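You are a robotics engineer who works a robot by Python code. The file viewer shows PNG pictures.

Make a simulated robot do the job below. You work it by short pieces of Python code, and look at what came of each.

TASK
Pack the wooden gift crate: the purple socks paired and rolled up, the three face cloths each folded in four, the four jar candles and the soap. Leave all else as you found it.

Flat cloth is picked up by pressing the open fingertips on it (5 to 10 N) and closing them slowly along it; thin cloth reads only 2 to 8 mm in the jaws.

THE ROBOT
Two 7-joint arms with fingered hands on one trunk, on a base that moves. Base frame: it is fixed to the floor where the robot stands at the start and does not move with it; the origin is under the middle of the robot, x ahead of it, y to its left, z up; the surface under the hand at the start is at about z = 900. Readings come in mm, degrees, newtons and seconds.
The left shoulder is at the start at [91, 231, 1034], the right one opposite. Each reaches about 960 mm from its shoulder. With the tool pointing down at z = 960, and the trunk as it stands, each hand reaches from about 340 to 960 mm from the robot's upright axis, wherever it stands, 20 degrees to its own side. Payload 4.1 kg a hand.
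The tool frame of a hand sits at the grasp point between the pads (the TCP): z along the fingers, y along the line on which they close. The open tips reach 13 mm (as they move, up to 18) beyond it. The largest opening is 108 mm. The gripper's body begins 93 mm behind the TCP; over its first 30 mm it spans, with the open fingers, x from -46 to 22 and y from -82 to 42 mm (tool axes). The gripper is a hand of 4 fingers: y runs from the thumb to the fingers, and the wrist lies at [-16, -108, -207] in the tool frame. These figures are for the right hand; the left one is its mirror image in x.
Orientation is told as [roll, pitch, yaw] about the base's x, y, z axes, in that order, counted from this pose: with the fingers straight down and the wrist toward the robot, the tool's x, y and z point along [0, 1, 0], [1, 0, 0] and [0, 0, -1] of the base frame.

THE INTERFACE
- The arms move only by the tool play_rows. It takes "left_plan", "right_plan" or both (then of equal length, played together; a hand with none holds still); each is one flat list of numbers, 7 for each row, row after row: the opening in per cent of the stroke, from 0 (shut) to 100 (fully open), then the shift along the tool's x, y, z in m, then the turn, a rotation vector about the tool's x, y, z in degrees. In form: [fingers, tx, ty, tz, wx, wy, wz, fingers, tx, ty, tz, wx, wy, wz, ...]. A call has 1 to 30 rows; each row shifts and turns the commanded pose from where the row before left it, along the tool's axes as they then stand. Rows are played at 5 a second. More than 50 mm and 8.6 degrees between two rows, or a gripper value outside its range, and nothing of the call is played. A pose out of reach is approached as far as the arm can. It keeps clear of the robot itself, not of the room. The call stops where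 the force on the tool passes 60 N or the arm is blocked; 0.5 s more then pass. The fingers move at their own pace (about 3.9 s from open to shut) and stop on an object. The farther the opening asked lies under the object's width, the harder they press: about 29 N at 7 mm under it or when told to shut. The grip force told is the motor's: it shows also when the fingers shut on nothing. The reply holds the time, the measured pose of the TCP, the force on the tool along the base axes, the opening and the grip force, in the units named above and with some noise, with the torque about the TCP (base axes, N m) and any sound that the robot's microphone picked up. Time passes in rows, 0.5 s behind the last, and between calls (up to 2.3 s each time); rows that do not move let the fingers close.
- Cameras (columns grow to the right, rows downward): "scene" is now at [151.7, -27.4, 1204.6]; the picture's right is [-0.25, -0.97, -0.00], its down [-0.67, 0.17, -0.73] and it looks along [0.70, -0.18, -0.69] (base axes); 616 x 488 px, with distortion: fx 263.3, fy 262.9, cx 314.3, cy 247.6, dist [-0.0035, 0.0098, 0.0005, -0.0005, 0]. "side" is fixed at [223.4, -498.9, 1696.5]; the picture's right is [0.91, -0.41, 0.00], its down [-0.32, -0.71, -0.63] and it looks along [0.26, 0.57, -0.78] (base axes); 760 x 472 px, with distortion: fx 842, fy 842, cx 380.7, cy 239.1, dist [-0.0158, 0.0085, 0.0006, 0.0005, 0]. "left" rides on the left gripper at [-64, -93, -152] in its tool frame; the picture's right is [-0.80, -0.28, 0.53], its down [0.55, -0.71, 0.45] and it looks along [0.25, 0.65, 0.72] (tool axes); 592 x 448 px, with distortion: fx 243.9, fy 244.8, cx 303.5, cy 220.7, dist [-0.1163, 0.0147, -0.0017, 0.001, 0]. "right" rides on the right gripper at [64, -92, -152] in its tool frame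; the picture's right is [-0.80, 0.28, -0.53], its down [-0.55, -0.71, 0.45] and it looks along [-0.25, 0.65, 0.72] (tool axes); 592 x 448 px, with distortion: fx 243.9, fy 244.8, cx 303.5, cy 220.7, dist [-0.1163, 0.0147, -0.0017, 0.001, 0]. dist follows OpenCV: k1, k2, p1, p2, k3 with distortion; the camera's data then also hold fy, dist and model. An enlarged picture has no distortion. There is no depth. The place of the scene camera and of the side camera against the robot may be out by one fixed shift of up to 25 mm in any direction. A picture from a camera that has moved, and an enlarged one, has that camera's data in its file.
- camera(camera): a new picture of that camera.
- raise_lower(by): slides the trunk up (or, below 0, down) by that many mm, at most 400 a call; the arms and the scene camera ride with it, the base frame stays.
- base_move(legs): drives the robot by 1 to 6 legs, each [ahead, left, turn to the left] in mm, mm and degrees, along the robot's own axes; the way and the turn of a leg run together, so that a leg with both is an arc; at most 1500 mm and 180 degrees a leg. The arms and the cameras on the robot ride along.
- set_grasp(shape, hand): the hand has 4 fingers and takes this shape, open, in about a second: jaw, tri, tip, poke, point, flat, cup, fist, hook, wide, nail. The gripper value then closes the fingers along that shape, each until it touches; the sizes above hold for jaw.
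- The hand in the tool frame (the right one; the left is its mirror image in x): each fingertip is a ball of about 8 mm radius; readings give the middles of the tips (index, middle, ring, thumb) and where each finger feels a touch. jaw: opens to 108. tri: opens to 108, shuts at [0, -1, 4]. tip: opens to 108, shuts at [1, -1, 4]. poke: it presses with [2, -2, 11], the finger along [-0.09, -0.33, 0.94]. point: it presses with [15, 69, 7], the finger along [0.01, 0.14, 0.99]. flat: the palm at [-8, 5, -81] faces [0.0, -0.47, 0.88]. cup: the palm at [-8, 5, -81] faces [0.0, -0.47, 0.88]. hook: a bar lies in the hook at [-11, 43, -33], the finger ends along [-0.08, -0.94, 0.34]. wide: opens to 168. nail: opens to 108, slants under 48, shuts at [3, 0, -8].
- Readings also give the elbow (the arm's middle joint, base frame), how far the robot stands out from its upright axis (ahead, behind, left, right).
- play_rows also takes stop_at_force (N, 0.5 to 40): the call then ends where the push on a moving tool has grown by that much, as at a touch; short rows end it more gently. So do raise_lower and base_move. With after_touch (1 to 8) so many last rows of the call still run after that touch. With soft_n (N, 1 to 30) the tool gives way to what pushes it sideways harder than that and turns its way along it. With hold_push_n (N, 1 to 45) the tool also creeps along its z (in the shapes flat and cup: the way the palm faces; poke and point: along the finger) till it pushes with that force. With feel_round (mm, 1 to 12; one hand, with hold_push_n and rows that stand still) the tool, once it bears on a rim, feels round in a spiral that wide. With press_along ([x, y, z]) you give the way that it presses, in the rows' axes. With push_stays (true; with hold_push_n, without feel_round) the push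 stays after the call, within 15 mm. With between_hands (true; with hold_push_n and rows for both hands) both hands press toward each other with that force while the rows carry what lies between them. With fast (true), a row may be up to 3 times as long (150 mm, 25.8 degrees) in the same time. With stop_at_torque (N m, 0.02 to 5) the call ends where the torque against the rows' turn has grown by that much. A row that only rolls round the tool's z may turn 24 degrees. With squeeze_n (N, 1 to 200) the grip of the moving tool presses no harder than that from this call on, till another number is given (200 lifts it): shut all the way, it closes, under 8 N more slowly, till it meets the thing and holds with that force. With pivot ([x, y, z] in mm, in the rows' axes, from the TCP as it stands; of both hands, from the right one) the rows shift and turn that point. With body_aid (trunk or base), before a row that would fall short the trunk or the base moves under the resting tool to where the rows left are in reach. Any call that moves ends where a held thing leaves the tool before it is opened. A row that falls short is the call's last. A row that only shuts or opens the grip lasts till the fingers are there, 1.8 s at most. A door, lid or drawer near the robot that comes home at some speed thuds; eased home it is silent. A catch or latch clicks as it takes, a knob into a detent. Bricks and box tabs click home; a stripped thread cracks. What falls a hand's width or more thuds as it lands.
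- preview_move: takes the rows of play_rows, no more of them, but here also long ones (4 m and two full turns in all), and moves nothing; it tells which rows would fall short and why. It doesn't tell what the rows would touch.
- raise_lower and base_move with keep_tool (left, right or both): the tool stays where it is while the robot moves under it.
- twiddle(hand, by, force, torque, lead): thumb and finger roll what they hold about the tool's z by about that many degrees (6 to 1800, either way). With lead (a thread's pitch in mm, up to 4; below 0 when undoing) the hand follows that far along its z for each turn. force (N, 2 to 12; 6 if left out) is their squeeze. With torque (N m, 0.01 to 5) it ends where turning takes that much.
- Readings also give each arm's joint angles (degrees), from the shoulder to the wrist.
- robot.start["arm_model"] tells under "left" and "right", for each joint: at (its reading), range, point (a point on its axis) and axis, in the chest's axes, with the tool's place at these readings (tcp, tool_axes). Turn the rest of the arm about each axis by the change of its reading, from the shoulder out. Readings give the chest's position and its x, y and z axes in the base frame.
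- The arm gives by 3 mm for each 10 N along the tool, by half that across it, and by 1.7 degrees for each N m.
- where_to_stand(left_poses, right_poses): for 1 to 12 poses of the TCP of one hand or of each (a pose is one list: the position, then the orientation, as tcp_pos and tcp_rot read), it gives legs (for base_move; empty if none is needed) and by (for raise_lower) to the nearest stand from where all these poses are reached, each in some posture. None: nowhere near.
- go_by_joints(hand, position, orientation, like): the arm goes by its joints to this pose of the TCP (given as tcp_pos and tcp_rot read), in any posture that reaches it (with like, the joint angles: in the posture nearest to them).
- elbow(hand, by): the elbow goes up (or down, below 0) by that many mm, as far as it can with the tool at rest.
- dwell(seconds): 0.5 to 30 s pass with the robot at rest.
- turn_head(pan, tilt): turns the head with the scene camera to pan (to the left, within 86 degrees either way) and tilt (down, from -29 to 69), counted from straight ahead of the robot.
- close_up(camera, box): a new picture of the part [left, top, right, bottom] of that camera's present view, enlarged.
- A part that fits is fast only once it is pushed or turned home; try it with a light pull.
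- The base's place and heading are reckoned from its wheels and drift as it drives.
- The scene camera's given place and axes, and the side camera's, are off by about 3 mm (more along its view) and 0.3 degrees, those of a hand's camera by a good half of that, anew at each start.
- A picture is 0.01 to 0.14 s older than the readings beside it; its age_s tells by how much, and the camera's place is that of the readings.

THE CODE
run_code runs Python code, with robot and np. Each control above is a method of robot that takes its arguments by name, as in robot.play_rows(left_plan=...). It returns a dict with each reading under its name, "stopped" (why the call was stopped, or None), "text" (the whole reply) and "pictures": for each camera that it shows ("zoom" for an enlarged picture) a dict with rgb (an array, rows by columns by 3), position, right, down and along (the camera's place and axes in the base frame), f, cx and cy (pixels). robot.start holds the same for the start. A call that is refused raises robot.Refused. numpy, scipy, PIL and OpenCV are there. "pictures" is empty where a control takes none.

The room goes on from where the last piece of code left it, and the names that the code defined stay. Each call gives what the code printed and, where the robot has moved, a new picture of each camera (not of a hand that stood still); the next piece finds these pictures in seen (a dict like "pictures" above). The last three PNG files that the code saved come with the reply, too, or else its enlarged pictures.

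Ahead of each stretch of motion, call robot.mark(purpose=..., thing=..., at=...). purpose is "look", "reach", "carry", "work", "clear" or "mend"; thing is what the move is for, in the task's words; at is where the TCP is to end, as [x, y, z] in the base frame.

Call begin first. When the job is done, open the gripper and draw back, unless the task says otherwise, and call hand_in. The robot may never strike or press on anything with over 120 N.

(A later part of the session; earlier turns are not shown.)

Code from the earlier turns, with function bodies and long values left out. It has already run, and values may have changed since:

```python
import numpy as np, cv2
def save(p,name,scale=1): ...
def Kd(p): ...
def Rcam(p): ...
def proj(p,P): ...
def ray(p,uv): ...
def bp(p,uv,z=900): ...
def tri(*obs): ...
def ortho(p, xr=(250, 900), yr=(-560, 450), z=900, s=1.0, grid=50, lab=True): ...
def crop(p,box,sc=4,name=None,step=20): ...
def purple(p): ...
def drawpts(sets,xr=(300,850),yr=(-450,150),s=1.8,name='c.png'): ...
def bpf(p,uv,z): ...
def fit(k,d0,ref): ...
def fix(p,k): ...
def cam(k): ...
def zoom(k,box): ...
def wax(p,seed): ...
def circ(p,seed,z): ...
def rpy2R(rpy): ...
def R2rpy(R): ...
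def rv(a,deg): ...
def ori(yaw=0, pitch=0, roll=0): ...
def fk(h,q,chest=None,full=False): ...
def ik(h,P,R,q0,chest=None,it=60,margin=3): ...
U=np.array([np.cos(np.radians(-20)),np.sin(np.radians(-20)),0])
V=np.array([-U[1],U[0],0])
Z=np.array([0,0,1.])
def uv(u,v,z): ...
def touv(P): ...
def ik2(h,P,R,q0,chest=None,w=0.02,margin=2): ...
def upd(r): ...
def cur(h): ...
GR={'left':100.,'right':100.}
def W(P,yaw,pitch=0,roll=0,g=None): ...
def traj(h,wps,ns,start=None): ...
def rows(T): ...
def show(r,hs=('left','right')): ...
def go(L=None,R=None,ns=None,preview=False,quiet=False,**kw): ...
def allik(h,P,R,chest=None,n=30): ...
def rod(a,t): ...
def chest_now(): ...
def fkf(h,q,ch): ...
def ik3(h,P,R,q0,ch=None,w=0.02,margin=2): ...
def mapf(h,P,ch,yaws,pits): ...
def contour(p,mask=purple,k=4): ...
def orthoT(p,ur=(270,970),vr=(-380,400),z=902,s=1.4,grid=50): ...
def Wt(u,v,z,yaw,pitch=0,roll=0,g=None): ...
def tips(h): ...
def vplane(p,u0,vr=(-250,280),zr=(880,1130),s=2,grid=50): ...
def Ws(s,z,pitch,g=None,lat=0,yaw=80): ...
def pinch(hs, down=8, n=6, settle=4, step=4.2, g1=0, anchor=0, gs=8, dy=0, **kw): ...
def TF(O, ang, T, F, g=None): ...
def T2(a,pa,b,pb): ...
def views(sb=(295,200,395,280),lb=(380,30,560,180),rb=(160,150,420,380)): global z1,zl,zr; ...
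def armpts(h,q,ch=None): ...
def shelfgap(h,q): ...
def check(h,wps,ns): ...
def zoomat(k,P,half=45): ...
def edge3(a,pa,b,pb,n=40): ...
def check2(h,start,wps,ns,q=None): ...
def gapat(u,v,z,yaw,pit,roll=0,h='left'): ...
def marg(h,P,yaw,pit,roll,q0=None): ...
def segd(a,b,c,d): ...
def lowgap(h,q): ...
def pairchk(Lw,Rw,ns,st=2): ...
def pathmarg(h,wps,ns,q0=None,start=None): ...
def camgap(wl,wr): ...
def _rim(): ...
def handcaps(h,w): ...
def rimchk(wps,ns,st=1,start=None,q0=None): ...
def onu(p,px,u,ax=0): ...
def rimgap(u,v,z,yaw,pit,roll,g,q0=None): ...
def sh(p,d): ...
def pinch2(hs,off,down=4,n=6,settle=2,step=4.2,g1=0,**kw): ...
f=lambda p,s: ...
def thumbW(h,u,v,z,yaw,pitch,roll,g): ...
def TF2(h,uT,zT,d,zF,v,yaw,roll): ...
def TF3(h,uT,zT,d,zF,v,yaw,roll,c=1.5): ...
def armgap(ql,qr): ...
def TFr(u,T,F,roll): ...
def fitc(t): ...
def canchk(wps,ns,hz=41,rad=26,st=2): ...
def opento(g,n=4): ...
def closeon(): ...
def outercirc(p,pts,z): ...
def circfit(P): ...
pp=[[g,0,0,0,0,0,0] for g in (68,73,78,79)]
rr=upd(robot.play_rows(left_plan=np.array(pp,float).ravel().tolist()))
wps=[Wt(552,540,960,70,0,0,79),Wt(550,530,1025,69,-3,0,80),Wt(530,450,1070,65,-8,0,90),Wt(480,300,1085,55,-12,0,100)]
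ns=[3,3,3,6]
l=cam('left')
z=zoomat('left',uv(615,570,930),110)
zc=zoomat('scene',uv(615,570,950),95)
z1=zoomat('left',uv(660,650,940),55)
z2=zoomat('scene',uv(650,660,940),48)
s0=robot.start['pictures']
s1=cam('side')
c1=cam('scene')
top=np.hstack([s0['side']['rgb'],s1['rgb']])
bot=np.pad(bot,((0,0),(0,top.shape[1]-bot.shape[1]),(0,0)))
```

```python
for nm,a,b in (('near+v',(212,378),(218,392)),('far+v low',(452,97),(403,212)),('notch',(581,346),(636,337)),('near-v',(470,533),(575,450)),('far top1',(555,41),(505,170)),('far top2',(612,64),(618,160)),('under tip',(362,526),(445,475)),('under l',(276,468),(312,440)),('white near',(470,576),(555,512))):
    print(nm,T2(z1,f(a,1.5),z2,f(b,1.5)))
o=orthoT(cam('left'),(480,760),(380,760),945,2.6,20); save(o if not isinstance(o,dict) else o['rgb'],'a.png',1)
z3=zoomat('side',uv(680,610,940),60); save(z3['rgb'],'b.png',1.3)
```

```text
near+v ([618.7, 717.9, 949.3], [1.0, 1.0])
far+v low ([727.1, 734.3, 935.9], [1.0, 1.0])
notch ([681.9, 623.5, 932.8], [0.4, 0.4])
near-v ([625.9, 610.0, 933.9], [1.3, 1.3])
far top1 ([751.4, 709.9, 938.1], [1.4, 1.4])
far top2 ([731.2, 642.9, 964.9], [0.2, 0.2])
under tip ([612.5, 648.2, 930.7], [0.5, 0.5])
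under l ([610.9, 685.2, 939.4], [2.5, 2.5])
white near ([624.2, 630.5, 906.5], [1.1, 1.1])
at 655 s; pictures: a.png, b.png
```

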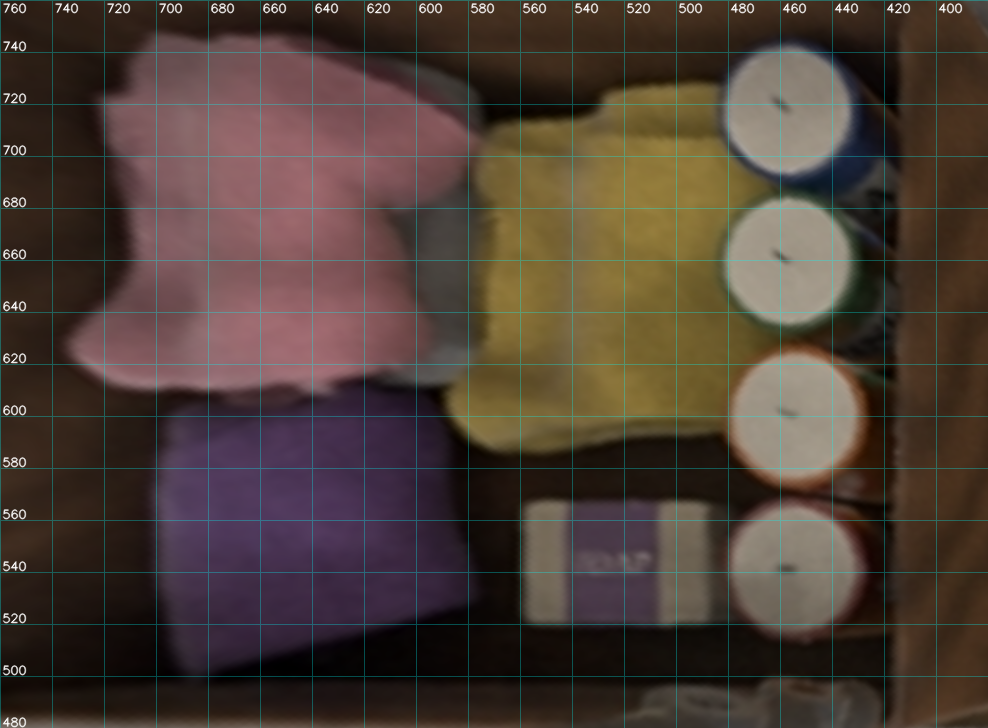

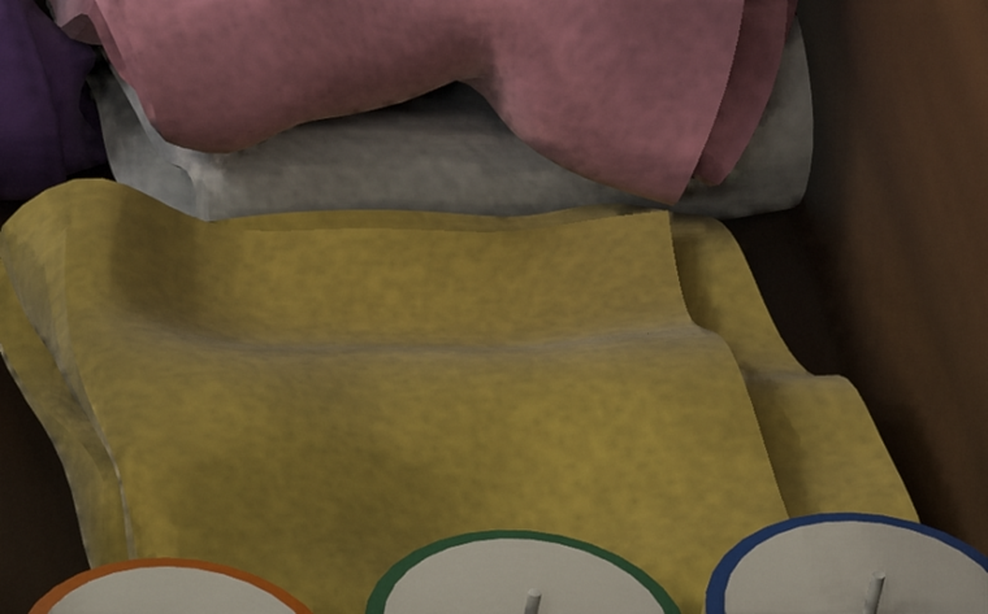

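```python
from scipy import ndimage as ndi
za=zoomat('left',uv(675,660,945),48); zb_=zoomat('scene',uv(675,660,945),45)
us=np.arange(600,750,0.5); vs=np.arange(580,745,0.5); UU,VV=np.meshgrid(us,vs,indexing='ij')
def samp(p,z):
    P=UU.ravel()[:,None]*U+VV.ravel()[:,None]*V+z*Z; px=proj(p,P)
    g=p['rgb'].astype(np.float32).mean(2)
    o=ndi.map_coordinates(g,[px[:,1],px[:,0]],order=1).reshape(UU.shape)
    return ndi.gaussian_filter(o,1.2)-ndi.gaussian_filter(o,7)
zs=np.arange(915,985,0.75); SC=[]
for z in zs:
    a=samp(za,z); b=samp(zb_,z); w=11
    SC.append(ndi.gaussian_filter(a*b,w)/np.sqrt(ndi.gaussian_filter(a*a,w)*ndi.gaussian_filter(b*b,w)+1e-6))
SC=np.array(SC); H_=zs[SC.argmax(0)]; Q_=SC.max(0)
print('   v:',[int(v) for v in vs[20::20]])
for i in range(len(us)-20,10,-20):
    print(int(us[i]),' '.join(('%4d'%H_[i,j] if Q_[i,j]>0.3 else '   .') for j in range(20,len(vs),20)))
save(za['rgb'],'a.png',1.4); save(zb_['rgb'],'b.png',1.4)
```

```text
v: [590, 600, 610, 620, 630, 640, 650, 660, 670, 680, 690, 700, 710, 720, 730, 740]
740    .    .  925    .  965  966  966  937  940  950  948  955  934  934  939    .
730    .    .    .    .  965  966  965    .  918  950  948  941  938  941  940  929
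720    .    .    .    .  965  966  951    .    .  973  972  942  941  931  929  928
710    .    .  940  939  966  945    .  982  980  976  972  980    .  931  929  929
700    .    .    .  963    .    .  984  981  974  974  971  981    .  930  928  929
690    .    .  935  933    .  984  978  972  971  948  943    .    .  928  923  923
680    .  936  933  932  930  915    .    .  969  947  943  938    .    .  922  921
670    .  936  930  924  921  918    .    .  950  946  942    .    .    .  954  966
660    .    .  930  925  922  918    .    .  950  948    .    .    .    .  981  978
650  964    .  931  927  920    .    .    .  949  945  944  939    .  951  984  980
640  916    .  929  929    .    .    .    .    .  951  948  955  955  957  954  980
630  916  939  953  954    .  921  919    .  960  955  956  955  962  947  981  955
620  942  941  955  961  958  957  955  952  950  948  948  930  948  948  948  948
610  941  941  965  963    .  957  955  935  950  948  931  930  930  947  948  960
at 655 s; pictures: a.png, b.png
```

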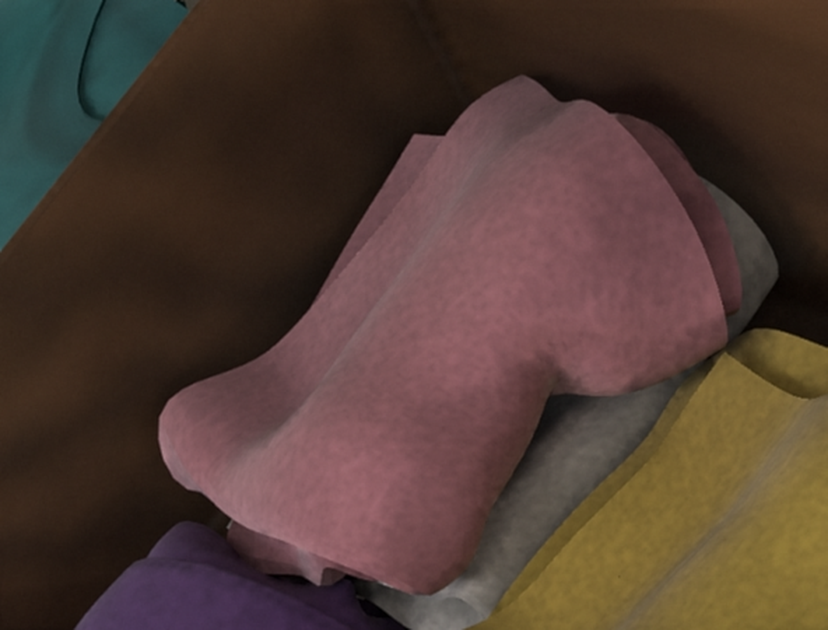

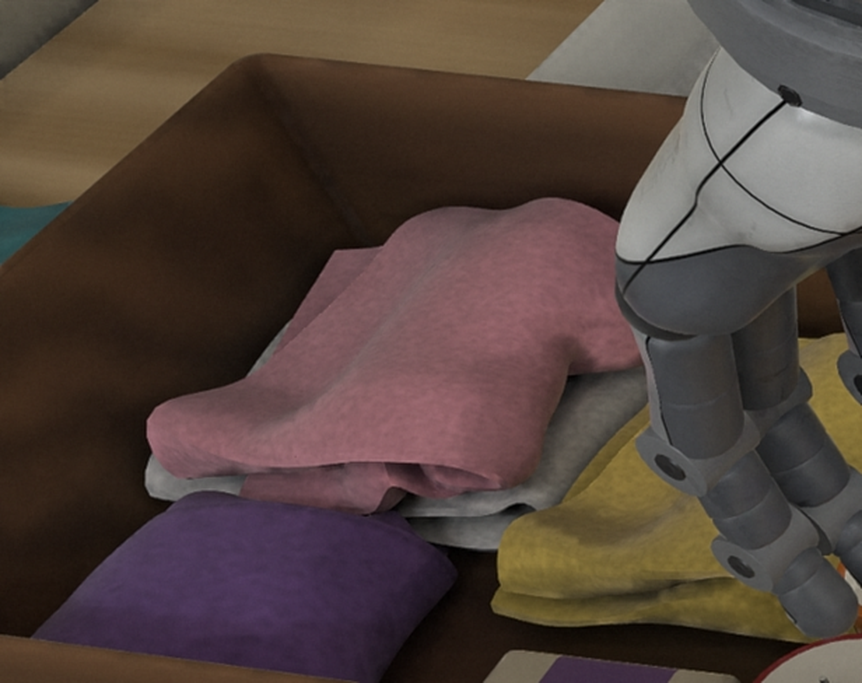

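Request:
hand_in()

```text
Handed in.
```

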